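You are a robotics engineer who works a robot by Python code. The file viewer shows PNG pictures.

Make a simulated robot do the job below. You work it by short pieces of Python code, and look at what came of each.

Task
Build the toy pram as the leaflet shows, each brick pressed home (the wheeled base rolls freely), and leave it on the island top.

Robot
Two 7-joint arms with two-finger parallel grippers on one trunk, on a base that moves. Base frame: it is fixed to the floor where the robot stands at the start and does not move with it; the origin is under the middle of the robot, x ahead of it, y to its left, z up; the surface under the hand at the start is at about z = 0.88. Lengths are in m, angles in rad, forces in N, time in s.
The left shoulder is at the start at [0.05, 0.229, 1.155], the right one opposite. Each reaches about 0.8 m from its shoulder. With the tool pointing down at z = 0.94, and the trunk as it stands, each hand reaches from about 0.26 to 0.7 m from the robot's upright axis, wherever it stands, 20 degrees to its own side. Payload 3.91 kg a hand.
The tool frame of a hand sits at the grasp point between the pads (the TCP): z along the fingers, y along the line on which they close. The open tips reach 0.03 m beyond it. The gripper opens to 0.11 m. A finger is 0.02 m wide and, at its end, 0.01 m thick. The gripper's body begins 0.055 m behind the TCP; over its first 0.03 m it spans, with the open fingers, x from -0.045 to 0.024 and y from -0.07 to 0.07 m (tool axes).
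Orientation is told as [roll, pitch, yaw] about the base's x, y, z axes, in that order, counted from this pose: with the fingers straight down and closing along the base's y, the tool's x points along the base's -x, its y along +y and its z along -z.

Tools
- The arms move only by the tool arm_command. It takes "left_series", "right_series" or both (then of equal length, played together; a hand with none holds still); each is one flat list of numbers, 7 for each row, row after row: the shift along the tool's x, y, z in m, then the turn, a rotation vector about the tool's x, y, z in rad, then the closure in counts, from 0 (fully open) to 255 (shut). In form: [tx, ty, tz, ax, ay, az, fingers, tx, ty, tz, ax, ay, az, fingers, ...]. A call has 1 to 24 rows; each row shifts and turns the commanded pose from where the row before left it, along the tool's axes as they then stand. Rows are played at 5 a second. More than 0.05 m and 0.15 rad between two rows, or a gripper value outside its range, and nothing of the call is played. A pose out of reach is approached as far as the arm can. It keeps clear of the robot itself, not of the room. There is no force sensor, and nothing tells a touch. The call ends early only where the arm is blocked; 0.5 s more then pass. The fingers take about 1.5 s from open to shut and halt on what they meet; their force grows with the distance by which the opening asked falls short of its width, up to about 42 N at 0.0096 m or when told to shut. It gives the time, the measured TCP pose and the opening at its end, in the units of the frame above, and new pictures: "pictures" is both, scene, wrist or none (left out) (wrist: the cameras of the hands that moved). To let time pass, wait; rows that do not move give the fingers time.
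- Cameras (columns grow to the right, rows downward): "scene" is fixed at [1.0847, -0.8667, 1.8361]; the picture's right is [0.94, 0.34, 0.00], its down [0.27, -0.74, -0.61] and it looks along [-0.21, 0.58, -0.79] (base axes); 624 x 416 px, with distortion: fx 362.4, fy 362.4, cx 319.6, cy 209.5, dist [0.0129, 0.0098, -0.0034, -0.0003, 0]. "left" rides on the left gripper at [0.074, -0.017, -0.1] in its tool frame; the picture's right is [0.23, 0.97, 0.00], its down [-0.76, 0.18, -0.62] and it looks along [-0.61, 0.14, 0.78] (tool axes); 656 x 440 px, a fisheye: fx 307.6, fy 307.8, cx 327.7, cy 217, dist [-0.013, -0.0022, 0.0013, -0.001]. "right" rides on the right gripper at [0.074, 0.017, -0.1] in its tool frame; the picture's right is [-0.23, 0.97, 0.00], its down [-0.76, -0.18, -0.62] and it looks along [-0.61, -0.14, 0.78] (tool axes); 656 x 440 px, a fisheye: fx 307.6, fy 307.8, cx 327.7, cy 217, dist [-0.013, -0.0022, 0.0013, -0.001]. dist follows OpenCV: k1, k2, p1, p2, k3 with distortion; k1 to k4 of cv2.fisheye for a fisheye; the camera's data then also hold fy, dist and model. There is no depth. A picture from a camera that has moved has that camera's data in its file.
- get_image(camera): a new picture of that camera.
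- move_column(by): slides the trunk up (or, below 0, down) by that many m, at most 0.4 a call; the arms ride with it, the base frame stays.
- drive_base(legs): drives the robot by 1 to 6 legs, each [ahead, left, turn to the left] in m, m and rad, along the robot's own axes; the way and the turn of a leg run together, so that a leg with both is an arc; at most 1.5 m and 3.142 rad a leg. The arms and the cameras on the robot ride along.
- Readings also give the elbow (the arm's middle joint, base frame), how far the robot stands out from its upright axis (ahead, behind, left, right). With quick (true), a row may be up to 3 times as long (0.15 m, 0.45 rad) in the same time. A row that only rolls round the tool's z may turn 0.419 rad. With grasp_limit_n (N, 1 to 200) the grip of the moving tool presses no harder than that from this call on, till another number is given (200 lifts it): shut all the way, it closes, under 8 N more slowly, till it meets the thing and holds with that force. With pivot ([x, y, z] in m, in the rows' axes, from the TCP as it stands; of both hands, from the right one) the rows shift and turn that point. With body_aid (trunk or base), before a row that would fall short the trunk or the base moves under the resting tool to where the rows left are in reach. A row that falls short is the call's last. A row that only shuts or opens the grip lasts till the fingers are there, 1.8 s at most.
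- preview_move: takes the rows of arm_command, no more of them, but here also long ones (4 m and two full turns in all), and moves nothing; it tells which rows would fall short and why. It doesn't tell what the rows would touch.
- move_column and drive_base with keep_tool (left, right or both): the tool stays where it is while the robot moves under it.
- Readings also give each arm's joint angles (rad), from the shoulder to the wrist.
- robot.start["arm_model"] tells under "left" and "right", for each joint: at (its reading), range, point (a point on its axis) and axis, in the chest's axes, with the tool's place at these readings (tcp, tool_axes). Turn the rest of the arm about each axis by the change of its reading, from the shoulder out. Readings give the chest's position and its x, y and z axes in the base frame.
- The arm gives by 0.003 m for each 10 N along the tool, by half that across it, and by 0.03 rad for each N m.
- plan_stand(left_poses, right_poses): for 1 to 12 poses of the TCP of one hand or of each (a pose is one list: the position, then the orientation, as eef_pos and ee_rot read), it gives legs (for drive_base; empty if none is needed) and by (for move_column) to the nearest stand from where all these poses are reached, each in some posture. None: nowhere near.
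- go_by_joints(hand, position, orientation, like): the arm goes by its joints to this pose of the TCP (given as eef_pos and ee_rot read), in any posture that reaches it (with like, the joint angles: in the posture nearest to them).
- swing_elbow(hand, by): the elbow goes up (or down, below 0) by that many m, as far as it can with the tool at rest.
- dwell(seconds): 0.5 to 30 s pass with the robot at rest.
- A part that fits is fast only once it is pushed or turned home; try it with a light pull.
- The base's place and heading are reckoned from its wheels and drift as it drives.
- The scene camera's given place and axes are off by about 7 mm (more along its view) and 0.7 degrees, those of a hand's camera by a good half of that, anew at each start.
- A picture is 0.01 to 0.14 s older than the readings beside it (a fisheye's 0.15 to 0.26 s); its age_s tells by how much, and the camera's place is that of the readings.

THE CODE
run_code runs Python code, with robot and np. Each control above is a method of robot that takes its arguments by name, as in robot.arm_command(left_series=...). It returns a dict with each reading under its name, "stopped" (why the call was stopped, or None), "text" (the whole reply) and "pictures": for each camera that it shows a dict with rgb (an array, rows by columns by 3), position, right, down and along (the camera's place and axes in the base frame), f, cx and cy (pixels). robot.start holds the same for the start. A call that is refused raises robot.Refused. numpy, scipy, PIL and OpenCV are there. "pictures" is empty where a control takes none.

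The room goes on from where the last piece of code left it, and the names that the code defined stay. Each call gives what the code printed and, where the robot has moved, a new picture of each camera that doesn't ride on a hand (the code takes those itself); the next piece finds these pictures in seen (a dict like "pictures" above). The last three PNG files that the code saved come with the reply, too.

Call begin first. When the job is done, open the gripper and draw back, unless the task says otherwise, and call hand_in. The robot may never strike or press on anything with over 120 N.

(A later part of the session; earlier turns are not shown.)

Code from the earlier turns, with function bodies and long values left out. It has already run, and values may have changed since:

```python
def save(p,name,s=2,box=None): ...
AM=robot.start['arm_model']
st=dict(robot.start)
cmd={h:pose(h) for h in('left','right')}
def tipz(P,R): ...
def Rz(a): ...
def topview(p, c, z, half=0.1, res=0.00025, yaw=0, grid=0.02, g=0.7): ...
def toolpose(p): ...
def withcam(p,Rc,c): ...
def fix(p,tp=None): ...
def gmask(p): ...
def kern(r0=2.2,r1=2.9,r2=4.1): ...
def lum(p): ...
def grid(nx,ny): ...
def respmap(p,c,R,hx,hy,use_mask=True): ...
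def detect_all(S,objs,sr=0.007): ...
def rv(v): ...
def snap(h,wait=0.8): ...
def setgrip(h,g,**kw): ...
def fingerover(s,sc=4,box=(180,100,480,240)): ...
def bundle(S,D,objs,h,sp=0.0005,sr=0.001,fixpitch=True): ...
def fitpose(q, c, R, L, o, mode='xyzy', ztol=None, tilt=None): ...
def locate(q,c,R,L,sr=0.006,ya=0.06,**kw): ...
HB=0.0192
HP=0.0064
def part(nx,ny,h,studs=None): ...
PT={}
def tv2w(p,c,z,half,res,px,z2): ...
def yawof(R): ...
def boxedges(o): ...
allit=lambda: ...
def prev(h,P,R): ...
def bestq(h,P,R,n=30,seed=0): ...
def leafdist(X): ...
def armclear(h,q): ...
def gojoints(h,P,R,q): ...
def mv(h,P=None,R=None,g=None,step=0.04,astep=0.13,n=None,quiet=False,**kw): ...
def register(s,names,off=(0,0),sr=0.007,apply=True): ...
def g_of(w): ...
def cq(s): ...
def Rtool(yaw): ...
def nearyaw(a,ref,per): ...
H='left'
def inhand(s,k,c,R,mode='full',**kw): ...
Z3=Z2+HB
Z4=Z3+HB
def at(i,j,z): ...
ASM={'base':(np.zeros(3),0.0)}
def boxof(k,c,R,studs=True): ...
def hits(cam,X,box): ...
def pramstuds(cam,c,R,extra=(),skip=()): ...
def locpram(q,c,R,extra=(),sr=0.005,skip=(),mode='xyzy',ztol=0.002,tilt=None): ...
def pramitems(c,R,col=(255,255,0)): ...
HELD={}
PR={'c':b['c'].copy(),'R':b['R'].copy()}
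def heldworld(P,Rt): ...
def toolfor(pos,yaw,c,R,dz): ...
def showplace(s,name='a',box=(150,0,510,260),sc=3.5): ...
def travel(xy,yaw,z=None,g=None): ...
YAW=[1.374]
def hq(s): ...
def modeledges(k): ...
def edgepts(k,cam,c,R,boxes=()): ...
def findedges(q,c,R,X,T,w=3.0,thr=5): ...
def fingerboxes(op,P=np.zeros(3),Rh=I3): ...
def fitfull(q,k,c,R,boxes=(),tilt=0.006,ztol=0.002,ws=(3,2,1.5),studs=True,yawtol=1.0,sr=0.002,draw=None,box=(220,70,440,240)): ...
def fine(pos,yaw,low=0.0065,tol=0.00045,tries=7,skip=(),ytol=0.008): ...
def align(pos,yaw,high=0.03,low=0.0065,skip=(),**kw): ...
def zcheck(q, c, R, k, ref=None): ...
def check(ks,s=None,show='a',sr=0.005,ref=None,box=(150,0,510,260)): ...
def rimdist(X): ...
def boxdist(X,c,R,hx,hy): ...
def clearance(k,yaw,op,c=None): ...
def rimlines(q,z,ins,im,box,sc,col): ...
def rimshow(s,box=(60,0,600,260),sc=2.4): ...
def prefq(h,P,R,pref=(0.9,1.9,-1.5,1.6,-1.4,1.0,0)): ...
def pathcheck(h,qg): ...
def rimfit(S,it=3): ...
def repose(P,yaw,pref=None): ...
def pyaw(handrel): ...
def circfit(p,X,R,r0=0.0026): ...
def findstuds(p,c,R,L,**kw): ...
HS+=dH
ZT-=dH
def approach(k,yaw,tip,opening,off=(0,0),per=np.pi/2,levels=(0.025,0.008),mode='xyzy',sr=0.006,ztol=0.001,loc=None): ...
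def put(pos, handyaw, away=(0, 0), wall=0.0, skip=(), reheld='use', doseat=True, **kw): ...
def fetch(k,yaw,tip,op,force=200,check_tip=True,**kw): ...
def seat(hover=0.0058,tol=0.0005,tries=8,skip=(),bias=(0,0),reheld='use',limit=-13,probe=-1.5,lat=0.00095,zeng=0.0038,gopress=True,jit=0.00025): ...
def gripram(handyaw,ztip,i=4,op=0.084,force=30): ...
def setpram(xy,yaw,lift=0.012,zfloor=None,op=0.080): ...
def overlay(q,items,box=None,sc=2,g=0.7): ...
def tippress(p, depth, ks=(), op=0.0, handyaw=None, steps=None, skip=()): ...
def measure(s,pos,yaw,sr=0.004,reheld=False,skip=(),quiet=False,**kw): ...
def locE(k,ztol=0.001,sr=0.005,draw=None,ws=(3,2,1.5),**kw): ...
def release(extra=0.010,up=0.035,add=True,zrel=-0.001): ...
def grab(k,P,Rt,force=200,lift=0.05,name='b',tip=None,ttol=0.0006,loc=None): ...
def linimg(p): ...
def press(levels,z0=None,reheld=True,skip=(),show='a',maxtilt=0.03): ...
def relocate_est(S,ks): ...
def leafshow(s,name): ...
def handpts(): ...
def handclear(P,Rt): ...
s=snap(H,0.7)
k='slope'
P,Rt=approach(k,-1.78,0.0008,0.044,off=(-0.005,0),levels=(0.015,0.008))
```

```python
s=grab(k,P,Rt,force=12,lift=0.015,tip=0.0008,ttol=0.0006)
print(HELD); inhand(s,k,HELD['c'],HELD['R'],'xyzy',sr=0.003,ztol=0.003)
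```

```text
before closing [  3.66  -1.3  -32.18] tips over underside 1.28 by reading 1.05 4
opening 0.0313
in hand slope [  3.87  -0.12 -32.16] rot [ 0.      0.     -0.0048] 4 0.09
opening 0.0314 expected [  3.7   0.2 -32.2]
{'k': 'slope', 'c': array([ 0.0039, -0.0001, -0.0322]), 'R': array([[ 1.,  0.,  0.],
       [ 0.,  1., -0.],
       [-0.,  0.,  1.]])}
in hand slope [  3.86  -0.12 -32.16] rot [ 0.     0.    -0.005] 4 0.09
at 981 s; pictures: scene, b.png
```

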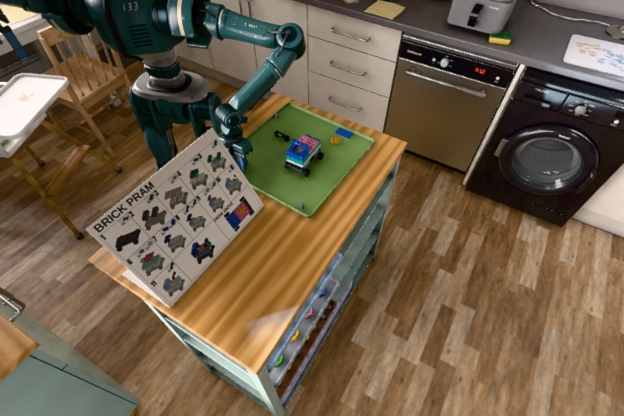

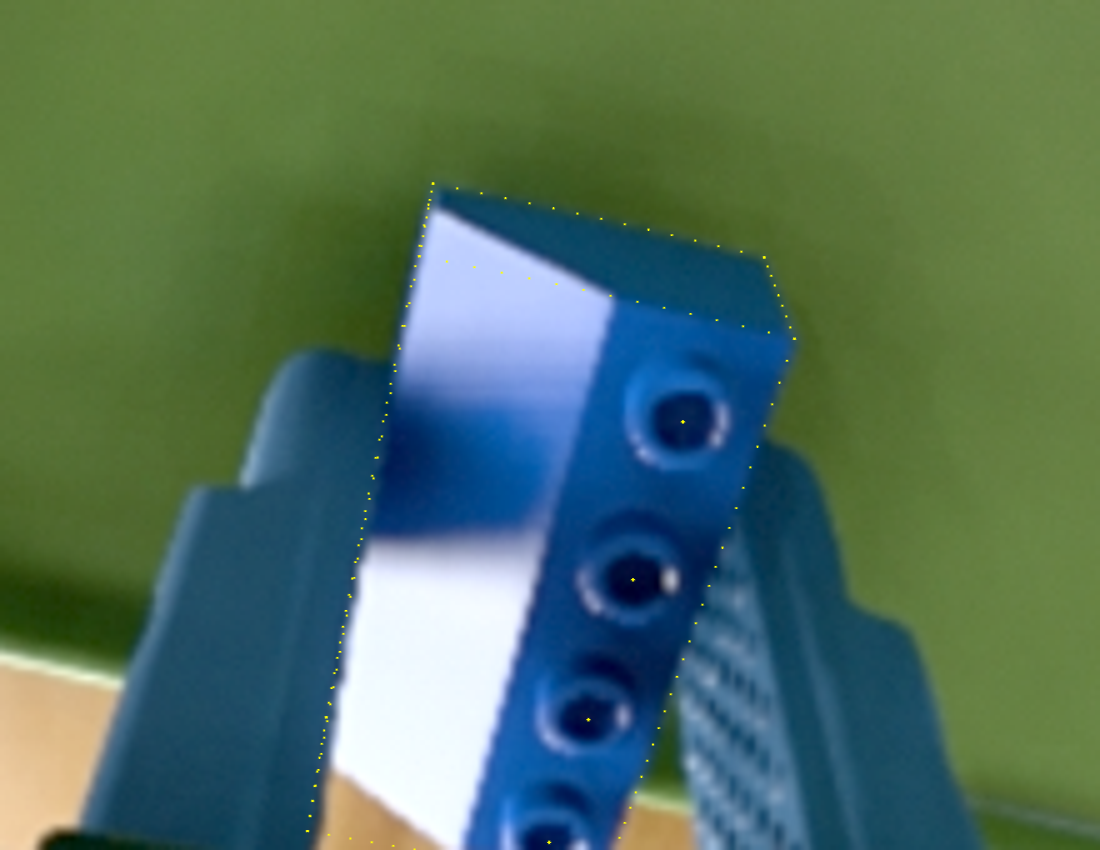

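```python
z=cmd[H][0][2]
for P,y in (([0.51,-0.09,z],-1.5),([0.535,-0.04,z],-0.5),([0.535,-0.03,z],0.6)):
    print(handclear(np.array(P),Rtool(y)))
    mv(H,np.array(P),Rtool(y),quiet=True,step=0.015,astep=0.1); YAW[0]=y; print(st['left_joint angles'],armclear(H,st['left_joint angles']),st['left_opening'])
P=cmd[H][0].copy(); P[2]=ZT-HELD['c'][2]+0.003; mv(H,P,quiet=True,step=0.004); P[2]-=0.0035; mv(H,P,quiet=True,step=0.0015)
cw,Rw=heldworld(*cmd[H]); cw[2]=ZT; PT[k].update(c=cw,R=Rw)
setgrip(H,g_of(0.046)); mv(H,P+[0,0,0.015],quiet=True,step=0.006); mv(H,P+[0,0,0.05],quiet=True,step=0.02)
s=snap(H,0.6); relocate_est([s],['slope']); save(s,'b')
```

```text
(85, 84)
[0.771, 1.609, -1.396, 2.176, -1.939, 1.051, -2.541] (0.073, 0.896) 0.0314
(105, 70)
[0.768, 1.785, -1.503, 2.22, -1.927, 0.909, -1.653] (0.107, 0.897) 0.0314
(115, 53)
[0.864, 1.798, -1.621, 2.229, -1.955, 0.904, -0.55] (0.124, 0.896) 0.0314
slope 1 [-1.8 -2.3  0. ] [ 0.5364 -0.0302] 0.603
at 992 s; pictures: scene, b.png
```

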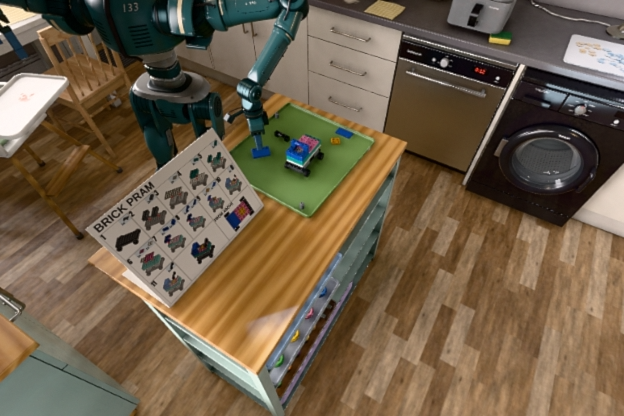

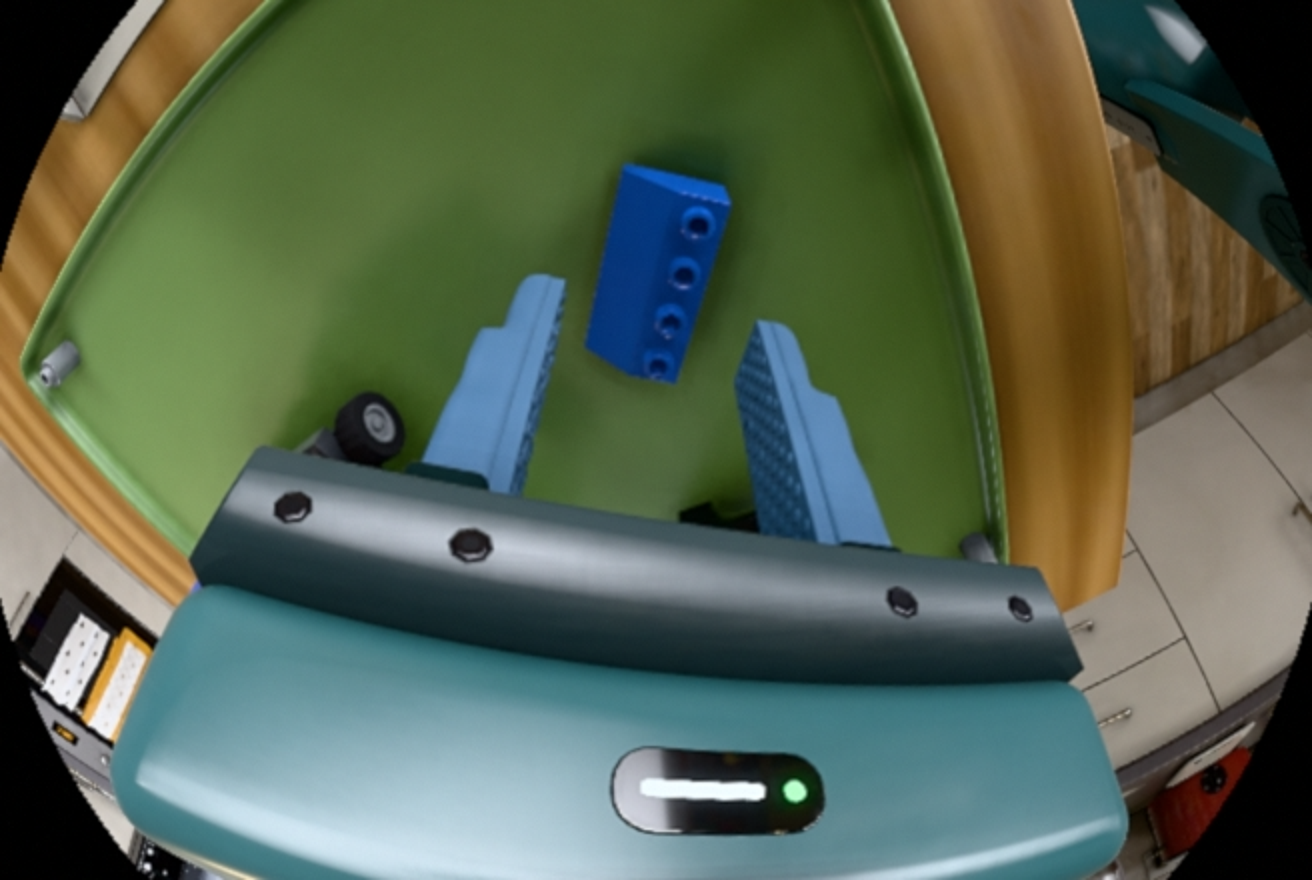

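```python
y=yawof(PT[k]['R'])-np.pi/2
print(clearance(k,y,0.078),[handclear(np.r_[PT[k]['c'][:2],z],Rtool(y)) for z in (1.0,0.97,0.94,0.917)])
mv(H,cmd[H][0]+[0,0,0.015],Rtool(y),g=g_of(0.078),quiet=True); YAW[0]=y
P,Rt=approach(k,y,0.003,0.078,off=(0,-0.002))
s=grab(k,P,Rt,force=200,tip=0.003,ttol=0.0008)
print(HELD)
```

```text
('rim', np.float64(49.4)) [(110, 73), (114, 56), (119, 52), (125, 51)]
slope dz 0.045 corr mm [ 0.9  3.3 -1. ] yaw -0.006 n 4 px 0.06
slope dz 0.008 corr mm [-0.  -1.4 -1.3] yaw 0.002 n 4 px 0.05
before closing [ -2.49   0.02 -32.37] tips over underside 1.47 by reading 1.03 4
before closing [ -1.69   0.71 -34.26] tips over underside 3.36 by reading 3.39 4
opening 0.0628
in hand slope [ -1.7   -0.15 -34.17] rot [-0.      0.     -0.0041] 4 0.1
opening 0.0628 expected [ -1.7   0.2 -34.3]
{'k': 'slope', 'c': array([-0.0017, -0.0002, -0.0342]), 'R': array([[ 0., -1.,  0.],
       [ 1.,  0.,  0.],
       [ 0.,  0.,  1.]])}
at 1006 s; pictures: scene, a.png, b.png
```

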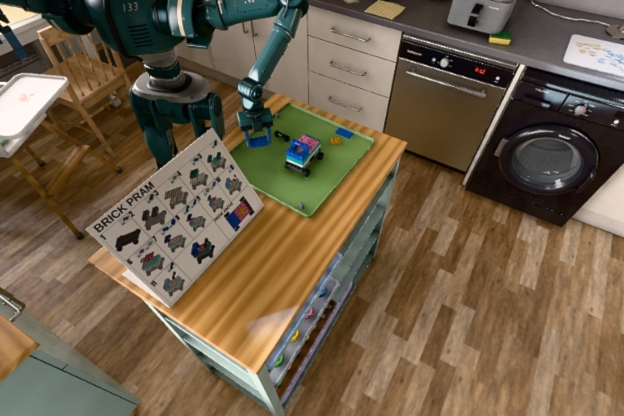

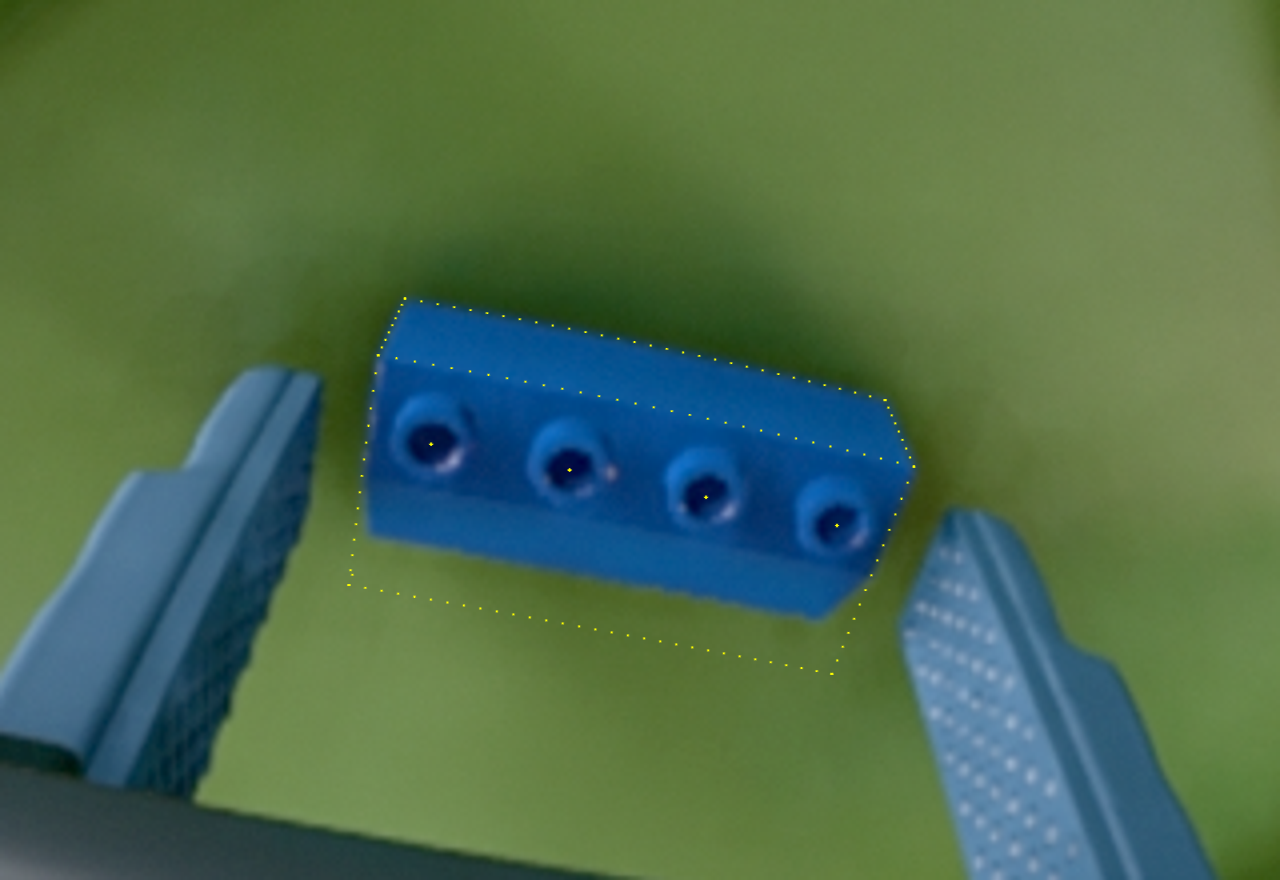

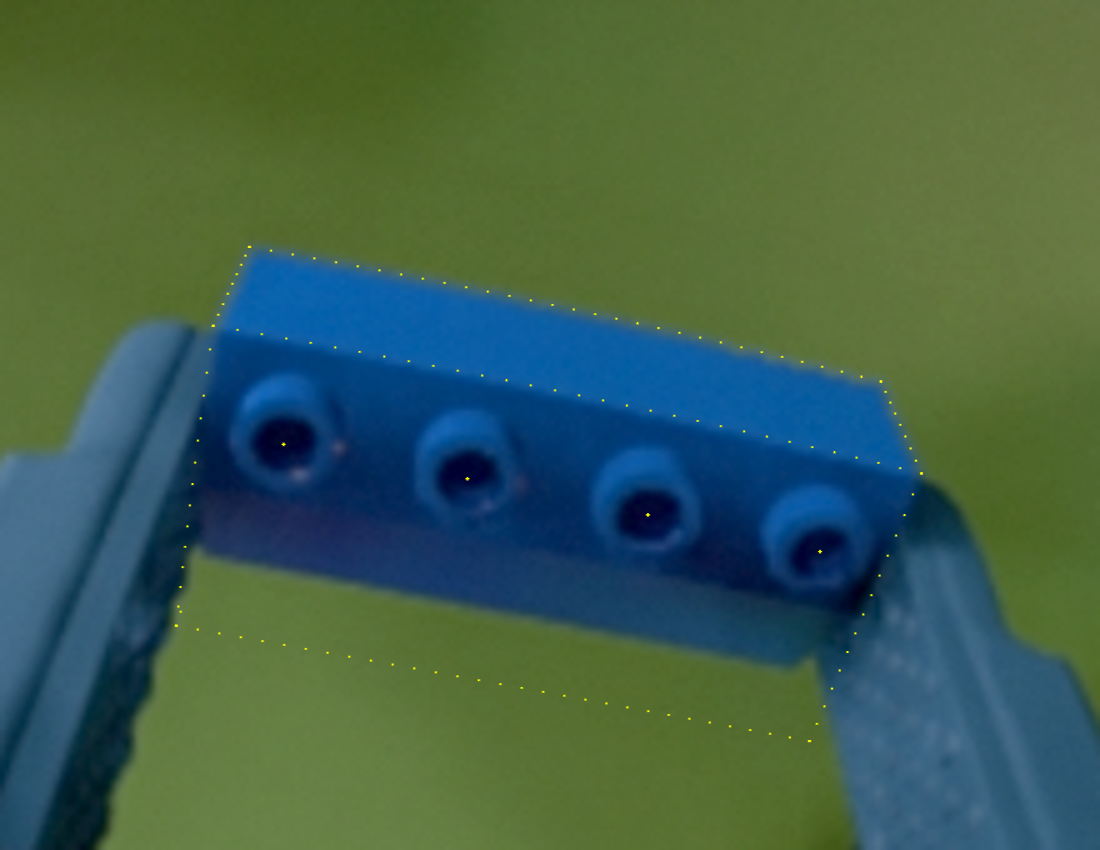

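```python
HELD['R']=Rz(-0.003)@HELD['R']
travel([0.62,-0.02],1.5,z=1.085)
print(pyaw(4.51-yawof(PR['R'])))
s=put(at(1,2,Z4),4.51,away=(-0.0013,0),wall=HB+HS,bias=(-0.0001,0),gopress=False,probe=0.0)
print(HELD['ok'],HELD['yaw'])
```

```text
4.71238898038469
q [ 0.48  2.01 -0.9   1.76 -1.23  1.16  2.62]
err i,j,z mm [-0.95 -2.21 42.59] yaw -0.002 n 15 px 0.11 pram [704.2 -19.6 882. ] 1.378 slip [ 0.22  0.12 -0.  ] n 4
err i,j,z mm [-2.23  0.05 26.22] yaw 0.0063 n 15 px 0.16 pram [704.7 -18.8 883.2] 1.372 slip [ 0.01 -0.02 -0.  ] n 4
err i,j,z mm [-2.3  -0.03 26.35] yaw 0.0063 n 15 px 0.11 pram [705.  -18.1 883.1] 1.368 slip [-0.01  0.01 -0.  ] n 4
err i,j,z mm [-0.9   0.63 26.31] yaw -0.0019 n 15 px 0.17 pram [705.4 -18.9 883.1] 1.371 slip [ 0.01  0.01 -0.  ] n 4
err i,j,z mm [-1.75  0.12 26.23] yaw -0.0027 n 15 px 0.12 pram [705.3 -18.3 883.2] 1.373 slip [-0.  0. -0.] n 4
hover 2 [-0.23 -0.48  6.35] -0.0015
  touch [-0.13 -0.05  3.51] probe [-0.13 -0.04  2.97] 0.0006
True 4.71238898038469
at 1032 s; pictures: scene, a.png
```

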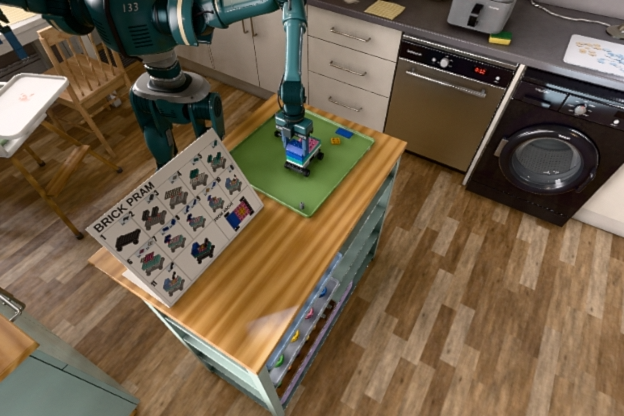

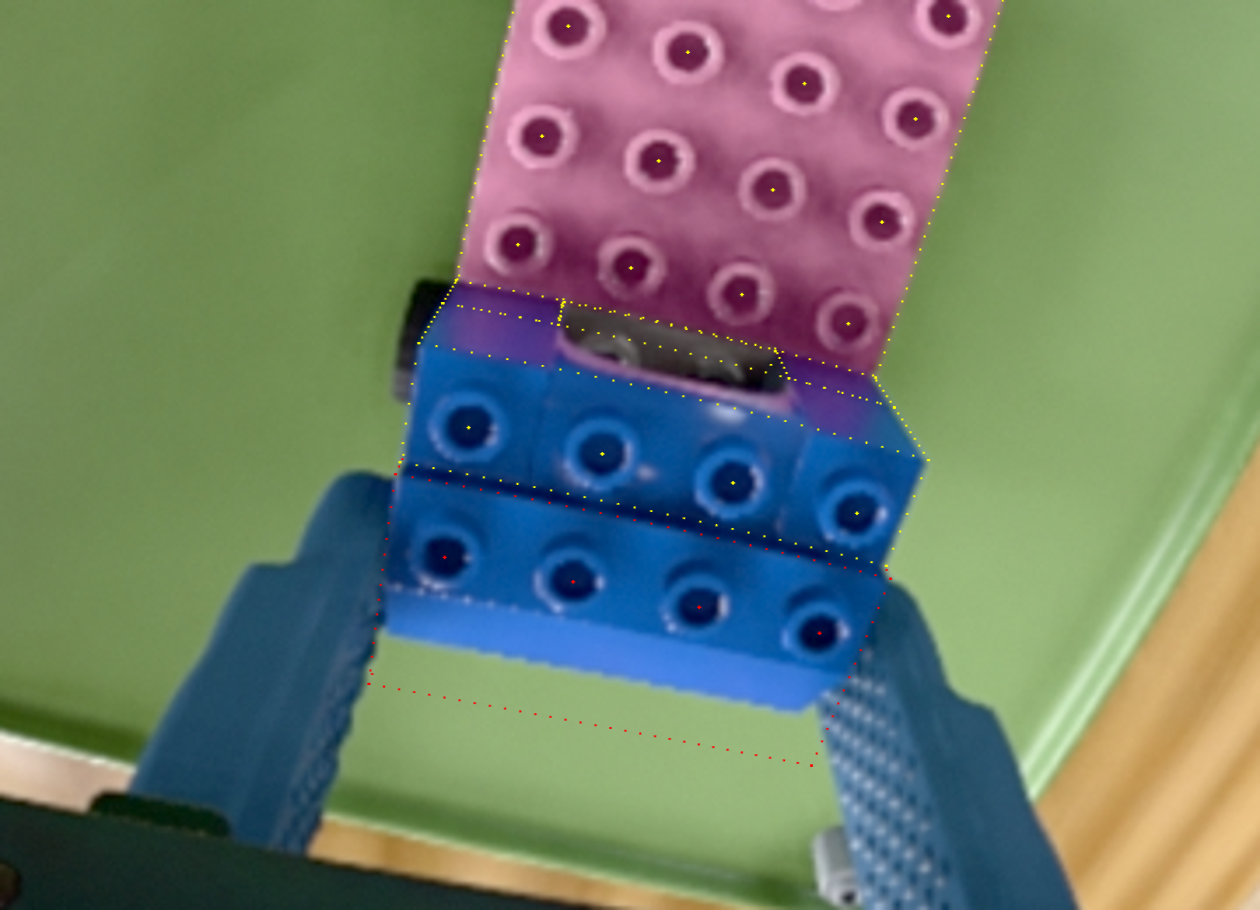

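```python
s=press([-2,-4,-6,-8,-10],maxtilt=0.02)
```

```text
cmd -2 tilt [0.01  0.001]: err i,j,z mm [-0.12 -0.06  2.55] yaw 0.0007 n 15 px 0.17 pram [705.  -19.2 878.8] 1.372 slip [ 0.01 -0.02 -0.  ] n 4
cmd -4 tilt [0.008 0.005]: err i,j,z mm [-0.14 -0.03  2.27] yaw -0.0002 n 15 px 0.23 pram [705.  -19.1 877.1] 1.373 slip [ 0.01 -0.02 -0.  ] n 4
cmd -6 tilt [0.01  0.001]: err i,j,z mm [-0.09 -0.04  0.03] yaw -0.0 n 15 px 0.21 pram [705.  -19.2 877.3] 1.373 slip [ 0.01 -0.   -0.  ] n 4
cmd -8 tilt [0.01  0.002]: err i,j,z mm [-0.1  -0.   -0.11] yaw -0.0008 n 15 px 0.24 pram [705.  -19.2 875.4] 1.374 slip [ 0.01  0.01 -0.  ] n 4
cmd -10 tilt [0.01  0.003]: err i,j,z mm [-0.1   0.04 -0.09] yaw -0.0011 n 15 px 0.21 pram [705.  -19.2 873.4] 1.374 slip [ 0.02 -0.01 -0.  ] n 4
at 1037 s; pictures: scene, a.png
```

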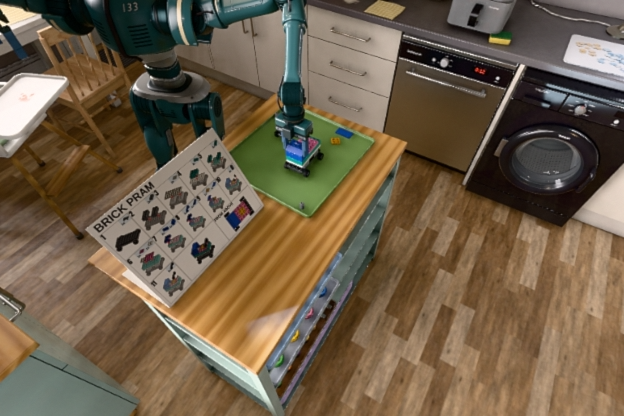

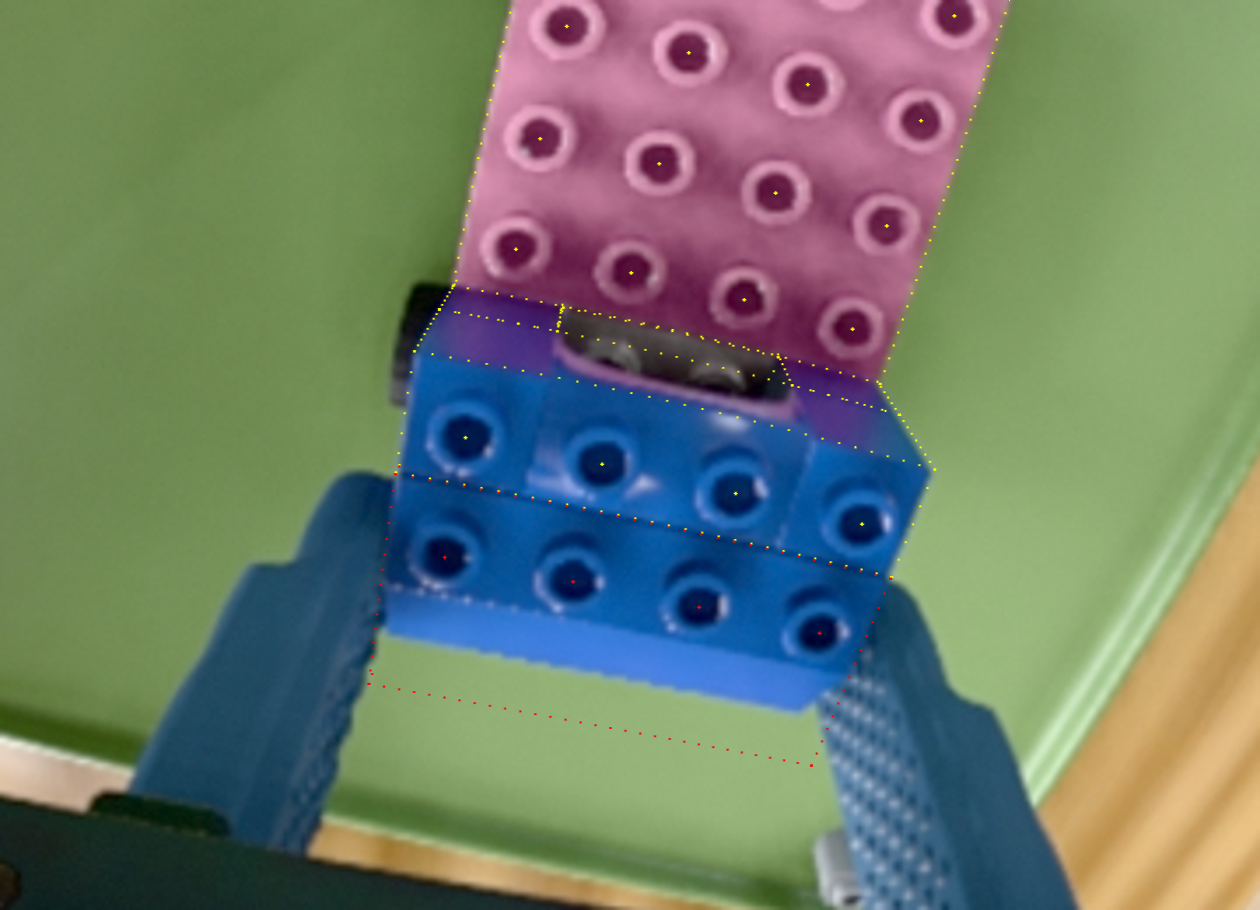

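```python
release(extra=0.010,up=0.035)
s=check(['slope','barch'],box=(170,20,510,300))
for k,ys,op in (('yellow',[0.41,1.98,3.55,5.12],0.046),('tile',[1.34,4.48],0.078),('tile',[-0.23,2.91],0.046)):
    o=PT[k]
    for y in ys:
        q=prefq(H,np.r_[o['c'][:2],0.917],Rtool(y))
        print(k,y,clearance(k,y,op),[handclear(np.r_[o['c'][:2],z],Rtool(y)) for z in (0.97,0.917)],q if q is None else np.round(q,2))
print({k:v for k,v in PT['tile'].items()})
```

```text
pram [705.4 -18.8 883.1] 1.373 tilt [-0.0014 -0.0013] n 19 px 0.12 0.45 | read-cmd [-0.3 -1.1  0.7]
   slope gap mm, n, nref, px (np.float64(0.29), 4, 15, 0.04)
   barch gap mm, n, nref, px (np.float64(-0.18), 4, 15, 0.06)
yellow 0.41 ('tile', np.float64(7.2)) [(312, 71), (306, 38)] [ 0.8   1.91 -1.87  1.37 -0.89  0.68 -2.22]
yellow 1.98 ('tile', np.float64(12.1)) [(346, 69), (340, 34)] [ 0.69  1.9  -1.82  1.37 -0.82  0.65 -0.69]
yellow 3.55 ('tile', np.float64(7.1)) [(336, 61), (327, 19)] [ 0.69  1.9  -1.82  1.37 -0.82  0.65  0.88]
yellow 5.12 ('tile', np.float64(12.1)) [(332, 62), (325, 18)] [ 0.47  1.88 -1.7   1.37 -0.66  0.6   2.35]
tile 1.34 ('rim', np.float64(12.1)) [(373, 105), (364, 62)] [ 0.6   1.88 -1.92  1.24 -0.44  0.64 -1.69]
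tile 4.48 ('rim', np.float64(12.2)) [(414, 122), (410, 106)] [ 0.58  1.87 -1.92  1.24 -0.43  0.64  1.44]
tile -0.23 ('rim', np.float64(-11.0)) [(397, 101), (391, 82)] [-0.13  1.84 -1.52  1.24  0.15  0.61  2.65]
tile 2.91 ('rim', np.float64(-11.0)) [(393, 101), (389, 81)] [ 0.59  1.87 -1.92  1.24 -0.44  0.64 -0.13]
{'nx': 4, 'ny': 2, 'h': 0.0064, 'L': array([], shape=(0, 3), dtype=float64), 'c': array([0.7968, 0.1816, 0.8842]), 'R': array([[ 0.9731,  0.2305,  0.    ],
       [-0.2305,  0.9731,  0.    ],
       [ 0.    ,  0.    ,  1.    ]])}
at 1041 s; pictures: scene, a.png
```

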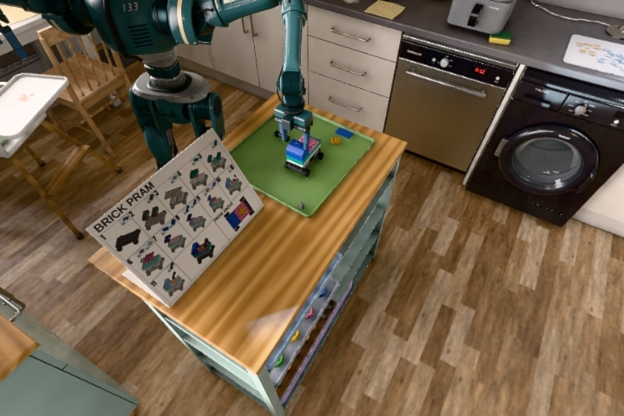

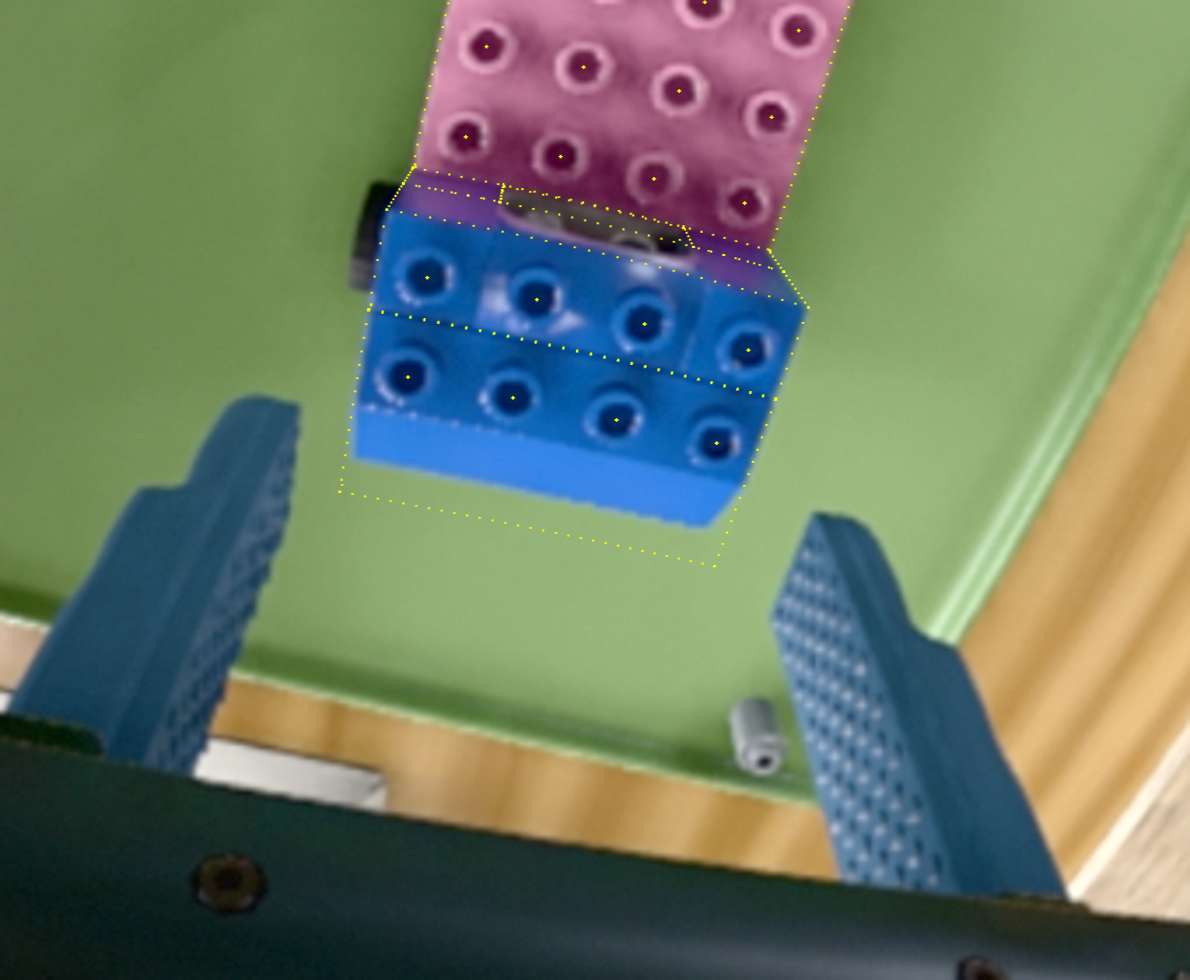

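```python
k='yellow'
travel([0.74,0.06],3.0,g=g_of(0.046))
travel(PT[k]['c'],1.98); print(st['left_joint angles'])
mv(H,np.r_[PT[k]['c'][:2],1.0],quiet=True,step=0.02)
s=snap(H,0.7); relocate_est([s],['yellow']); save(s,'b')
P,Rt=approach(k,1.98,0.0025,0.046)
print(handclear(P,Rt))
```

```text
[1.028, 2.231, -1.534, 1.538, -1.204, 1.196, -0.496]
yellow 1 [0.7 0.5 0. ] [0.7794 0.1272] 0.411
yellow dz 0.033 corr mm [-0.1 -0.4  0.1] yaw -0.005 n 4 px 0.09
yellow dz 0.008 corr mm [ 0.5  1.9 -1.6] yaw 0.008 n 4 px 0.12
(342, 36)
at 1053 s; pictures: scene, b.png, a.png
```

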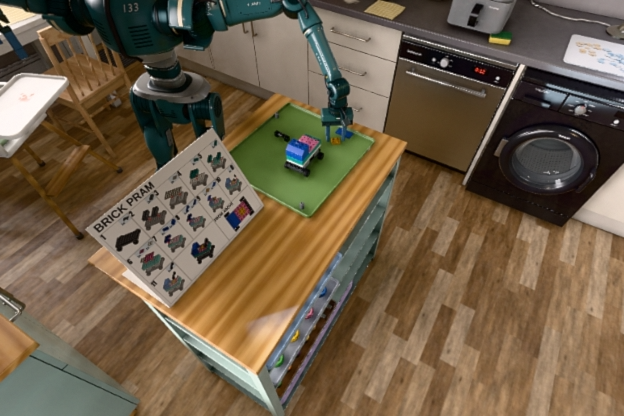

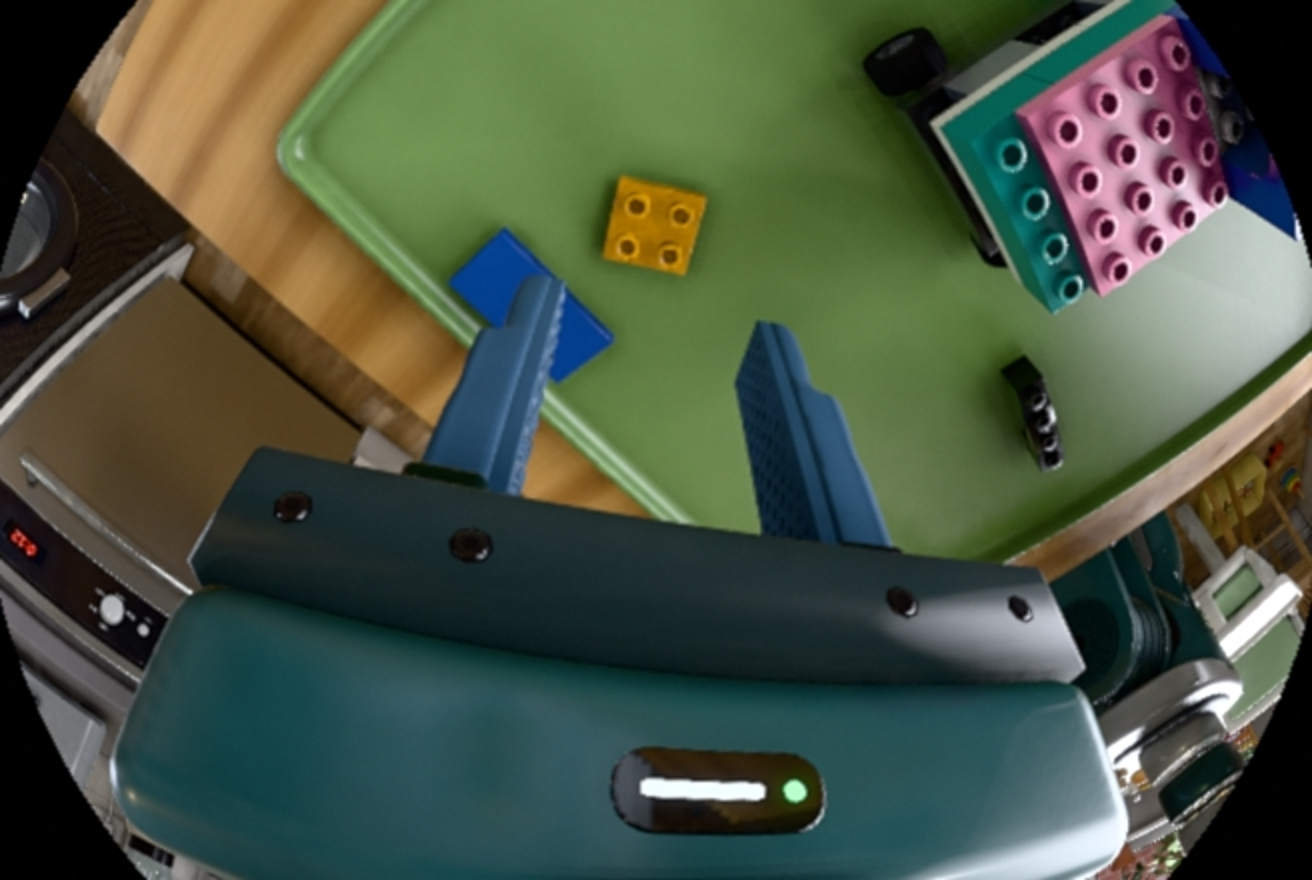

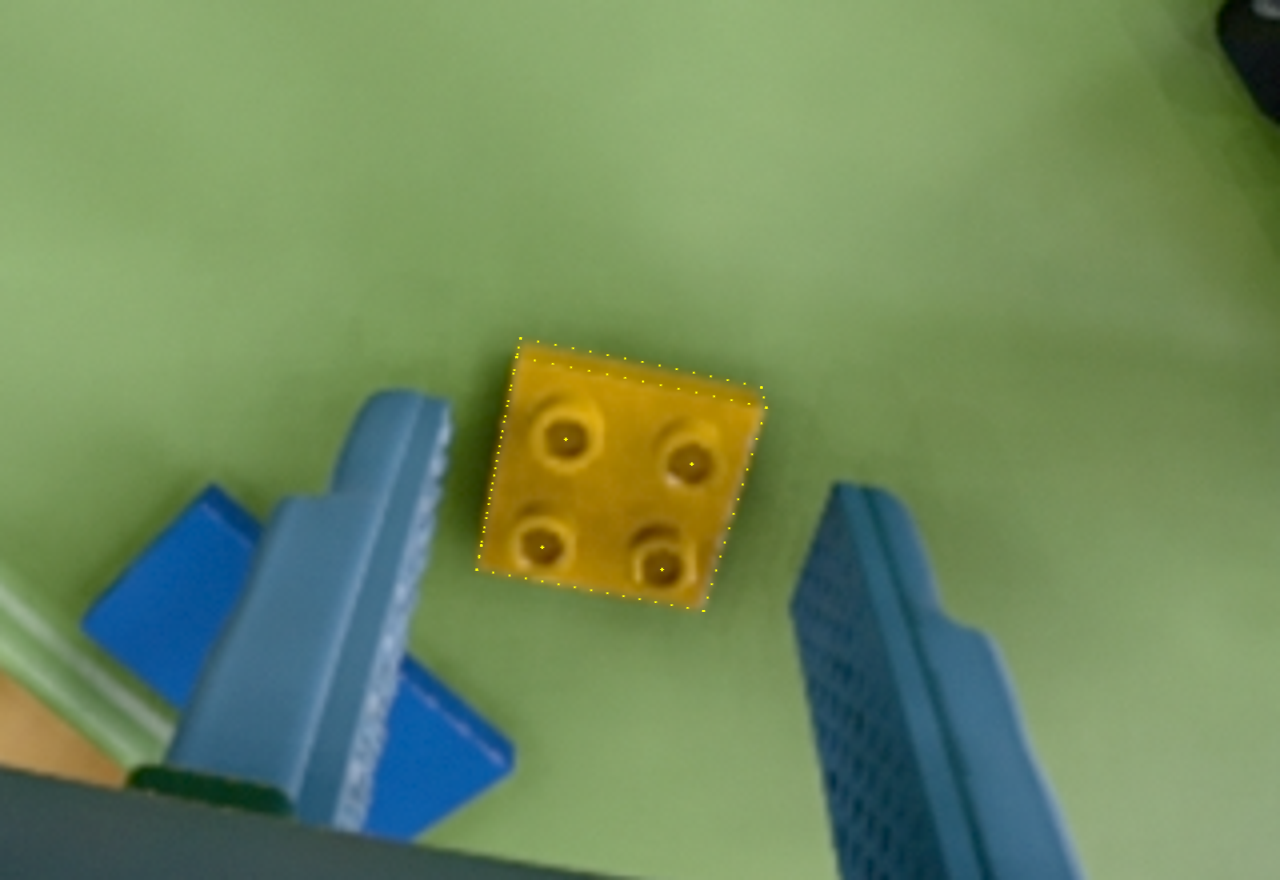

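```python
s=grab(k,P+[0,0,0.0008],Rt,force=200,tip=0.0025,ttol=0.0006)
print(HELD)
```

```text
before closing [ -1.32   0.15 -34.11] tips over underside 3.21 by reading 3.34 4
before closing [ -1.53   0.35 -32.88] tips over underside 1.98 by reading 1.77 4
opening 0.0305
in hand yellow [ -1.48   0.21 -32.89] rot [-0.     -0.     -0.0057] 4 0.16
opening 0.0305 expected [ -1.5   0.2 -32.9]
{'k': 'yellow', 'c': array([-0.0015,  0.0002, -0.0329]), 'R': array([[ 0.,  1.,  0.],
       [-1.,  0., -0.],
       [-0.,  0.,  1.]])}
at 1059 s; pictures: scene, b.png
```

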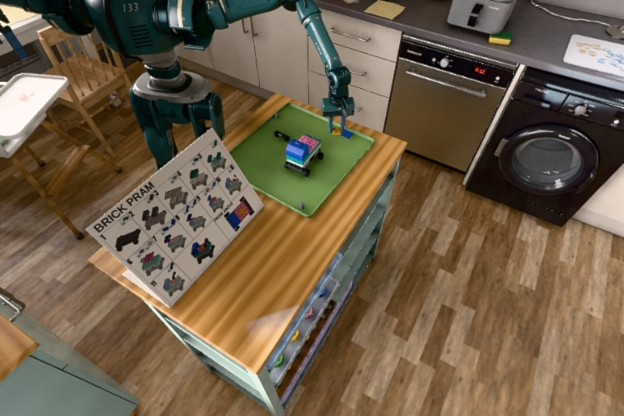

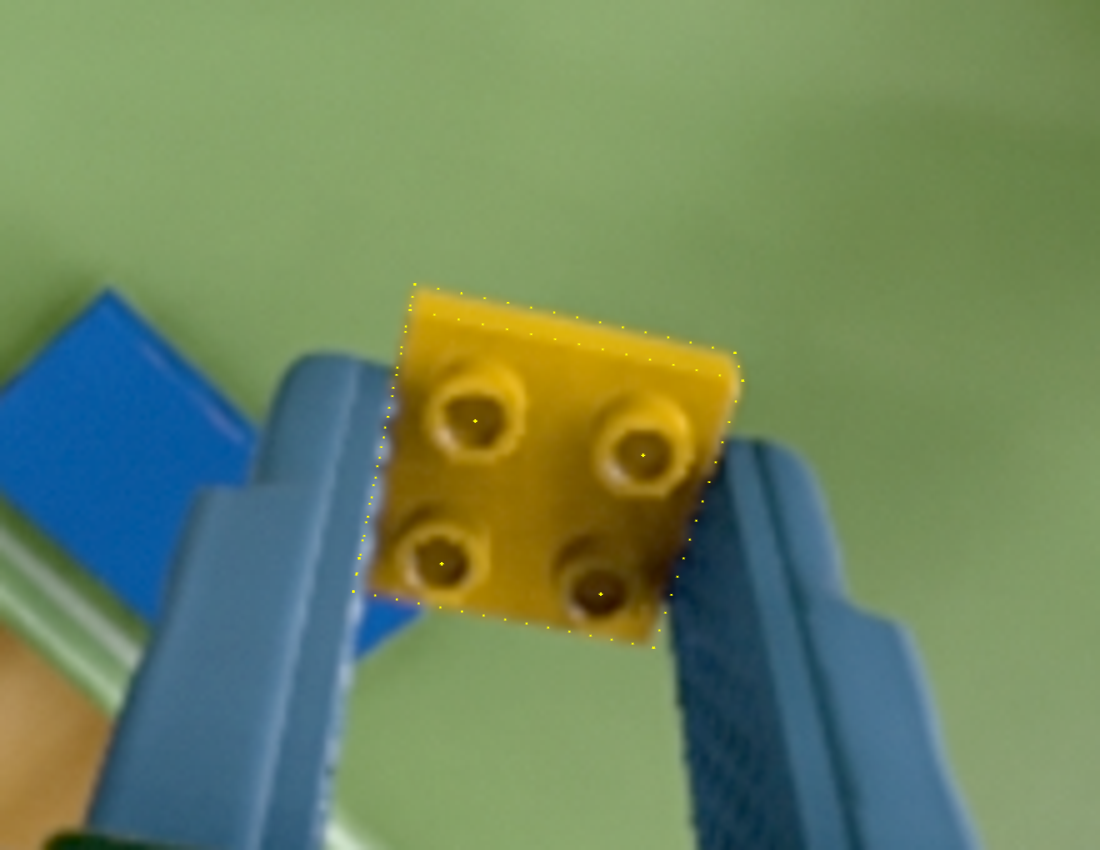

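```python
HELD['R']=Rz(-0.003)@HELD['R']
print(ASM['pink'], at(5,2,Z3+HP))
s=put(at(5,2,Z3+HP),4.51,gopress=False,probe=0.0)
print(HELD['ok'])
```

```text
(array([0.016 , 0.    , 0.0768]), np.float64(-1.5707963267948966)) [0.016  0.     0.0832]
q [ 0.48  2.16 -1.1   1.8  -1.1   0.99  2.44]
err i,j,z mm [-0.28  0.9  28.44] yaw 0.0059 n 11 px 0.13 pram [706.  -18.8 884.7] 1.367 slip [ 0.1  -0.17 -0.  ] n 4
err i,j,z mm [ 0.51 -0.79 13.78] yaw -0.0041 n 8 px 0.09 pram [705.2 -19.2 882.9] 1.371 slip [-0.01  0.   -0.  ] n 4
hover 1 [-0.04 -0.51  5.68] 0.0041
  touch [0.04 0.01 3.63] probe [ 0.   -0.08  3.04] 0.0021
True
at 1075 s; pictures: scene, a.png
```

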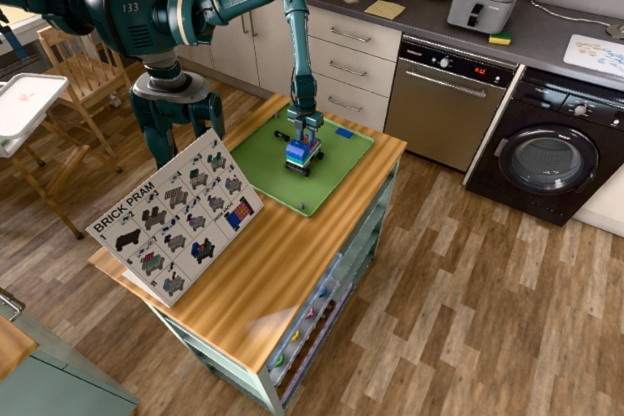

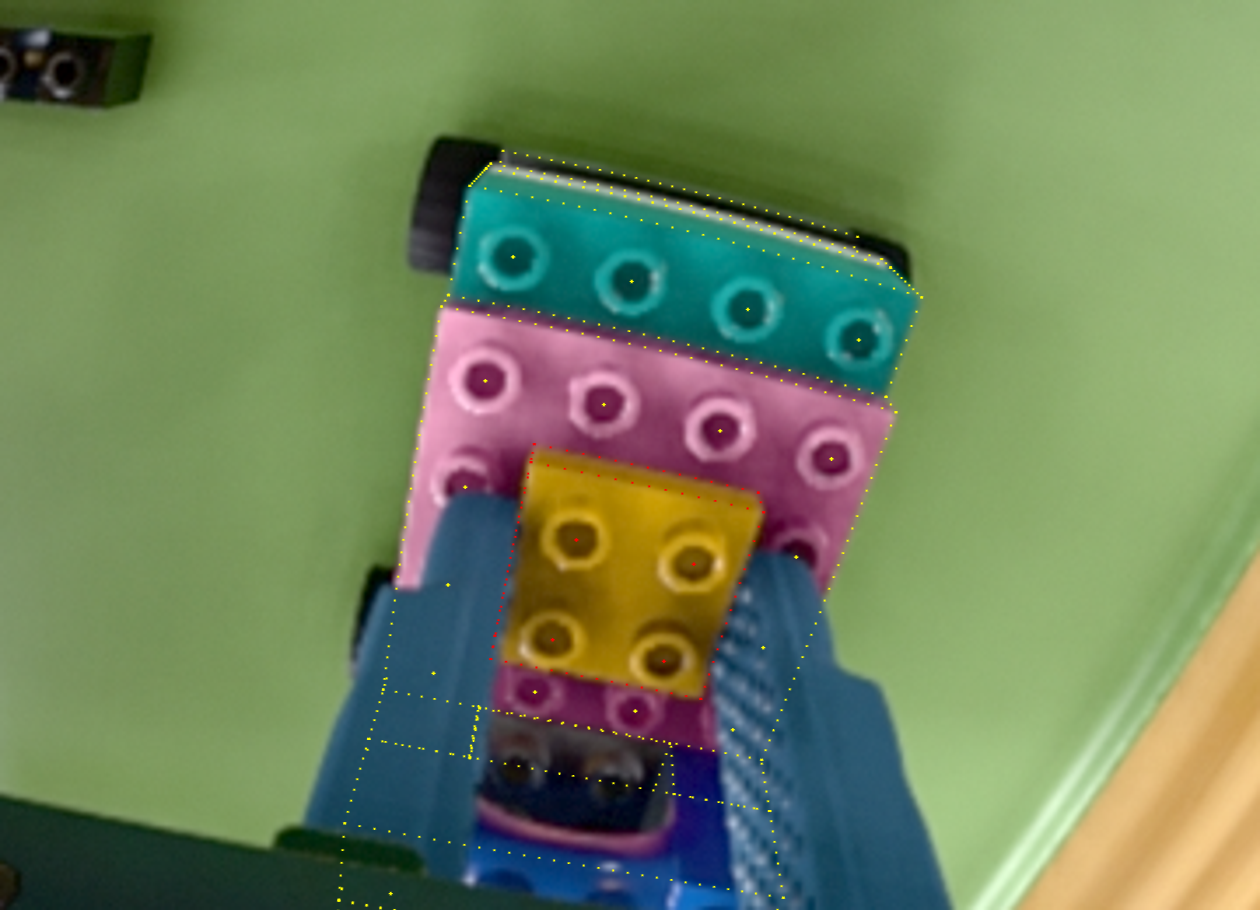

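```python
s=press([-2.5],show=None)
release(extra=0.008,zrel=0.0028,up=0.025)
s=check(['yellow'],box=(170,20,510,300))
```

```text
cmd -2.5 tilt [-0.002  0.001]: err i,j,z mm [ 0.04 -0.08  2.2 ] yaw 0.0017 n 8 px 0.15 pram [706.2 -19.  878. ] 1.374 slip [-0.01 -0.01 -0.  ] n 4
pram [703.9 -20.5 884.2] 1.37 tilt [-0.0026  0.    ] n 13 px 0.08 0.31 | read-cmd [ 1.5 -0.3  0. ]
   yellow gap mm, n, nref, px (np.float64(2.2), 4, 13, 0.1)
at 1080 s; pictures: scene, a.png
```

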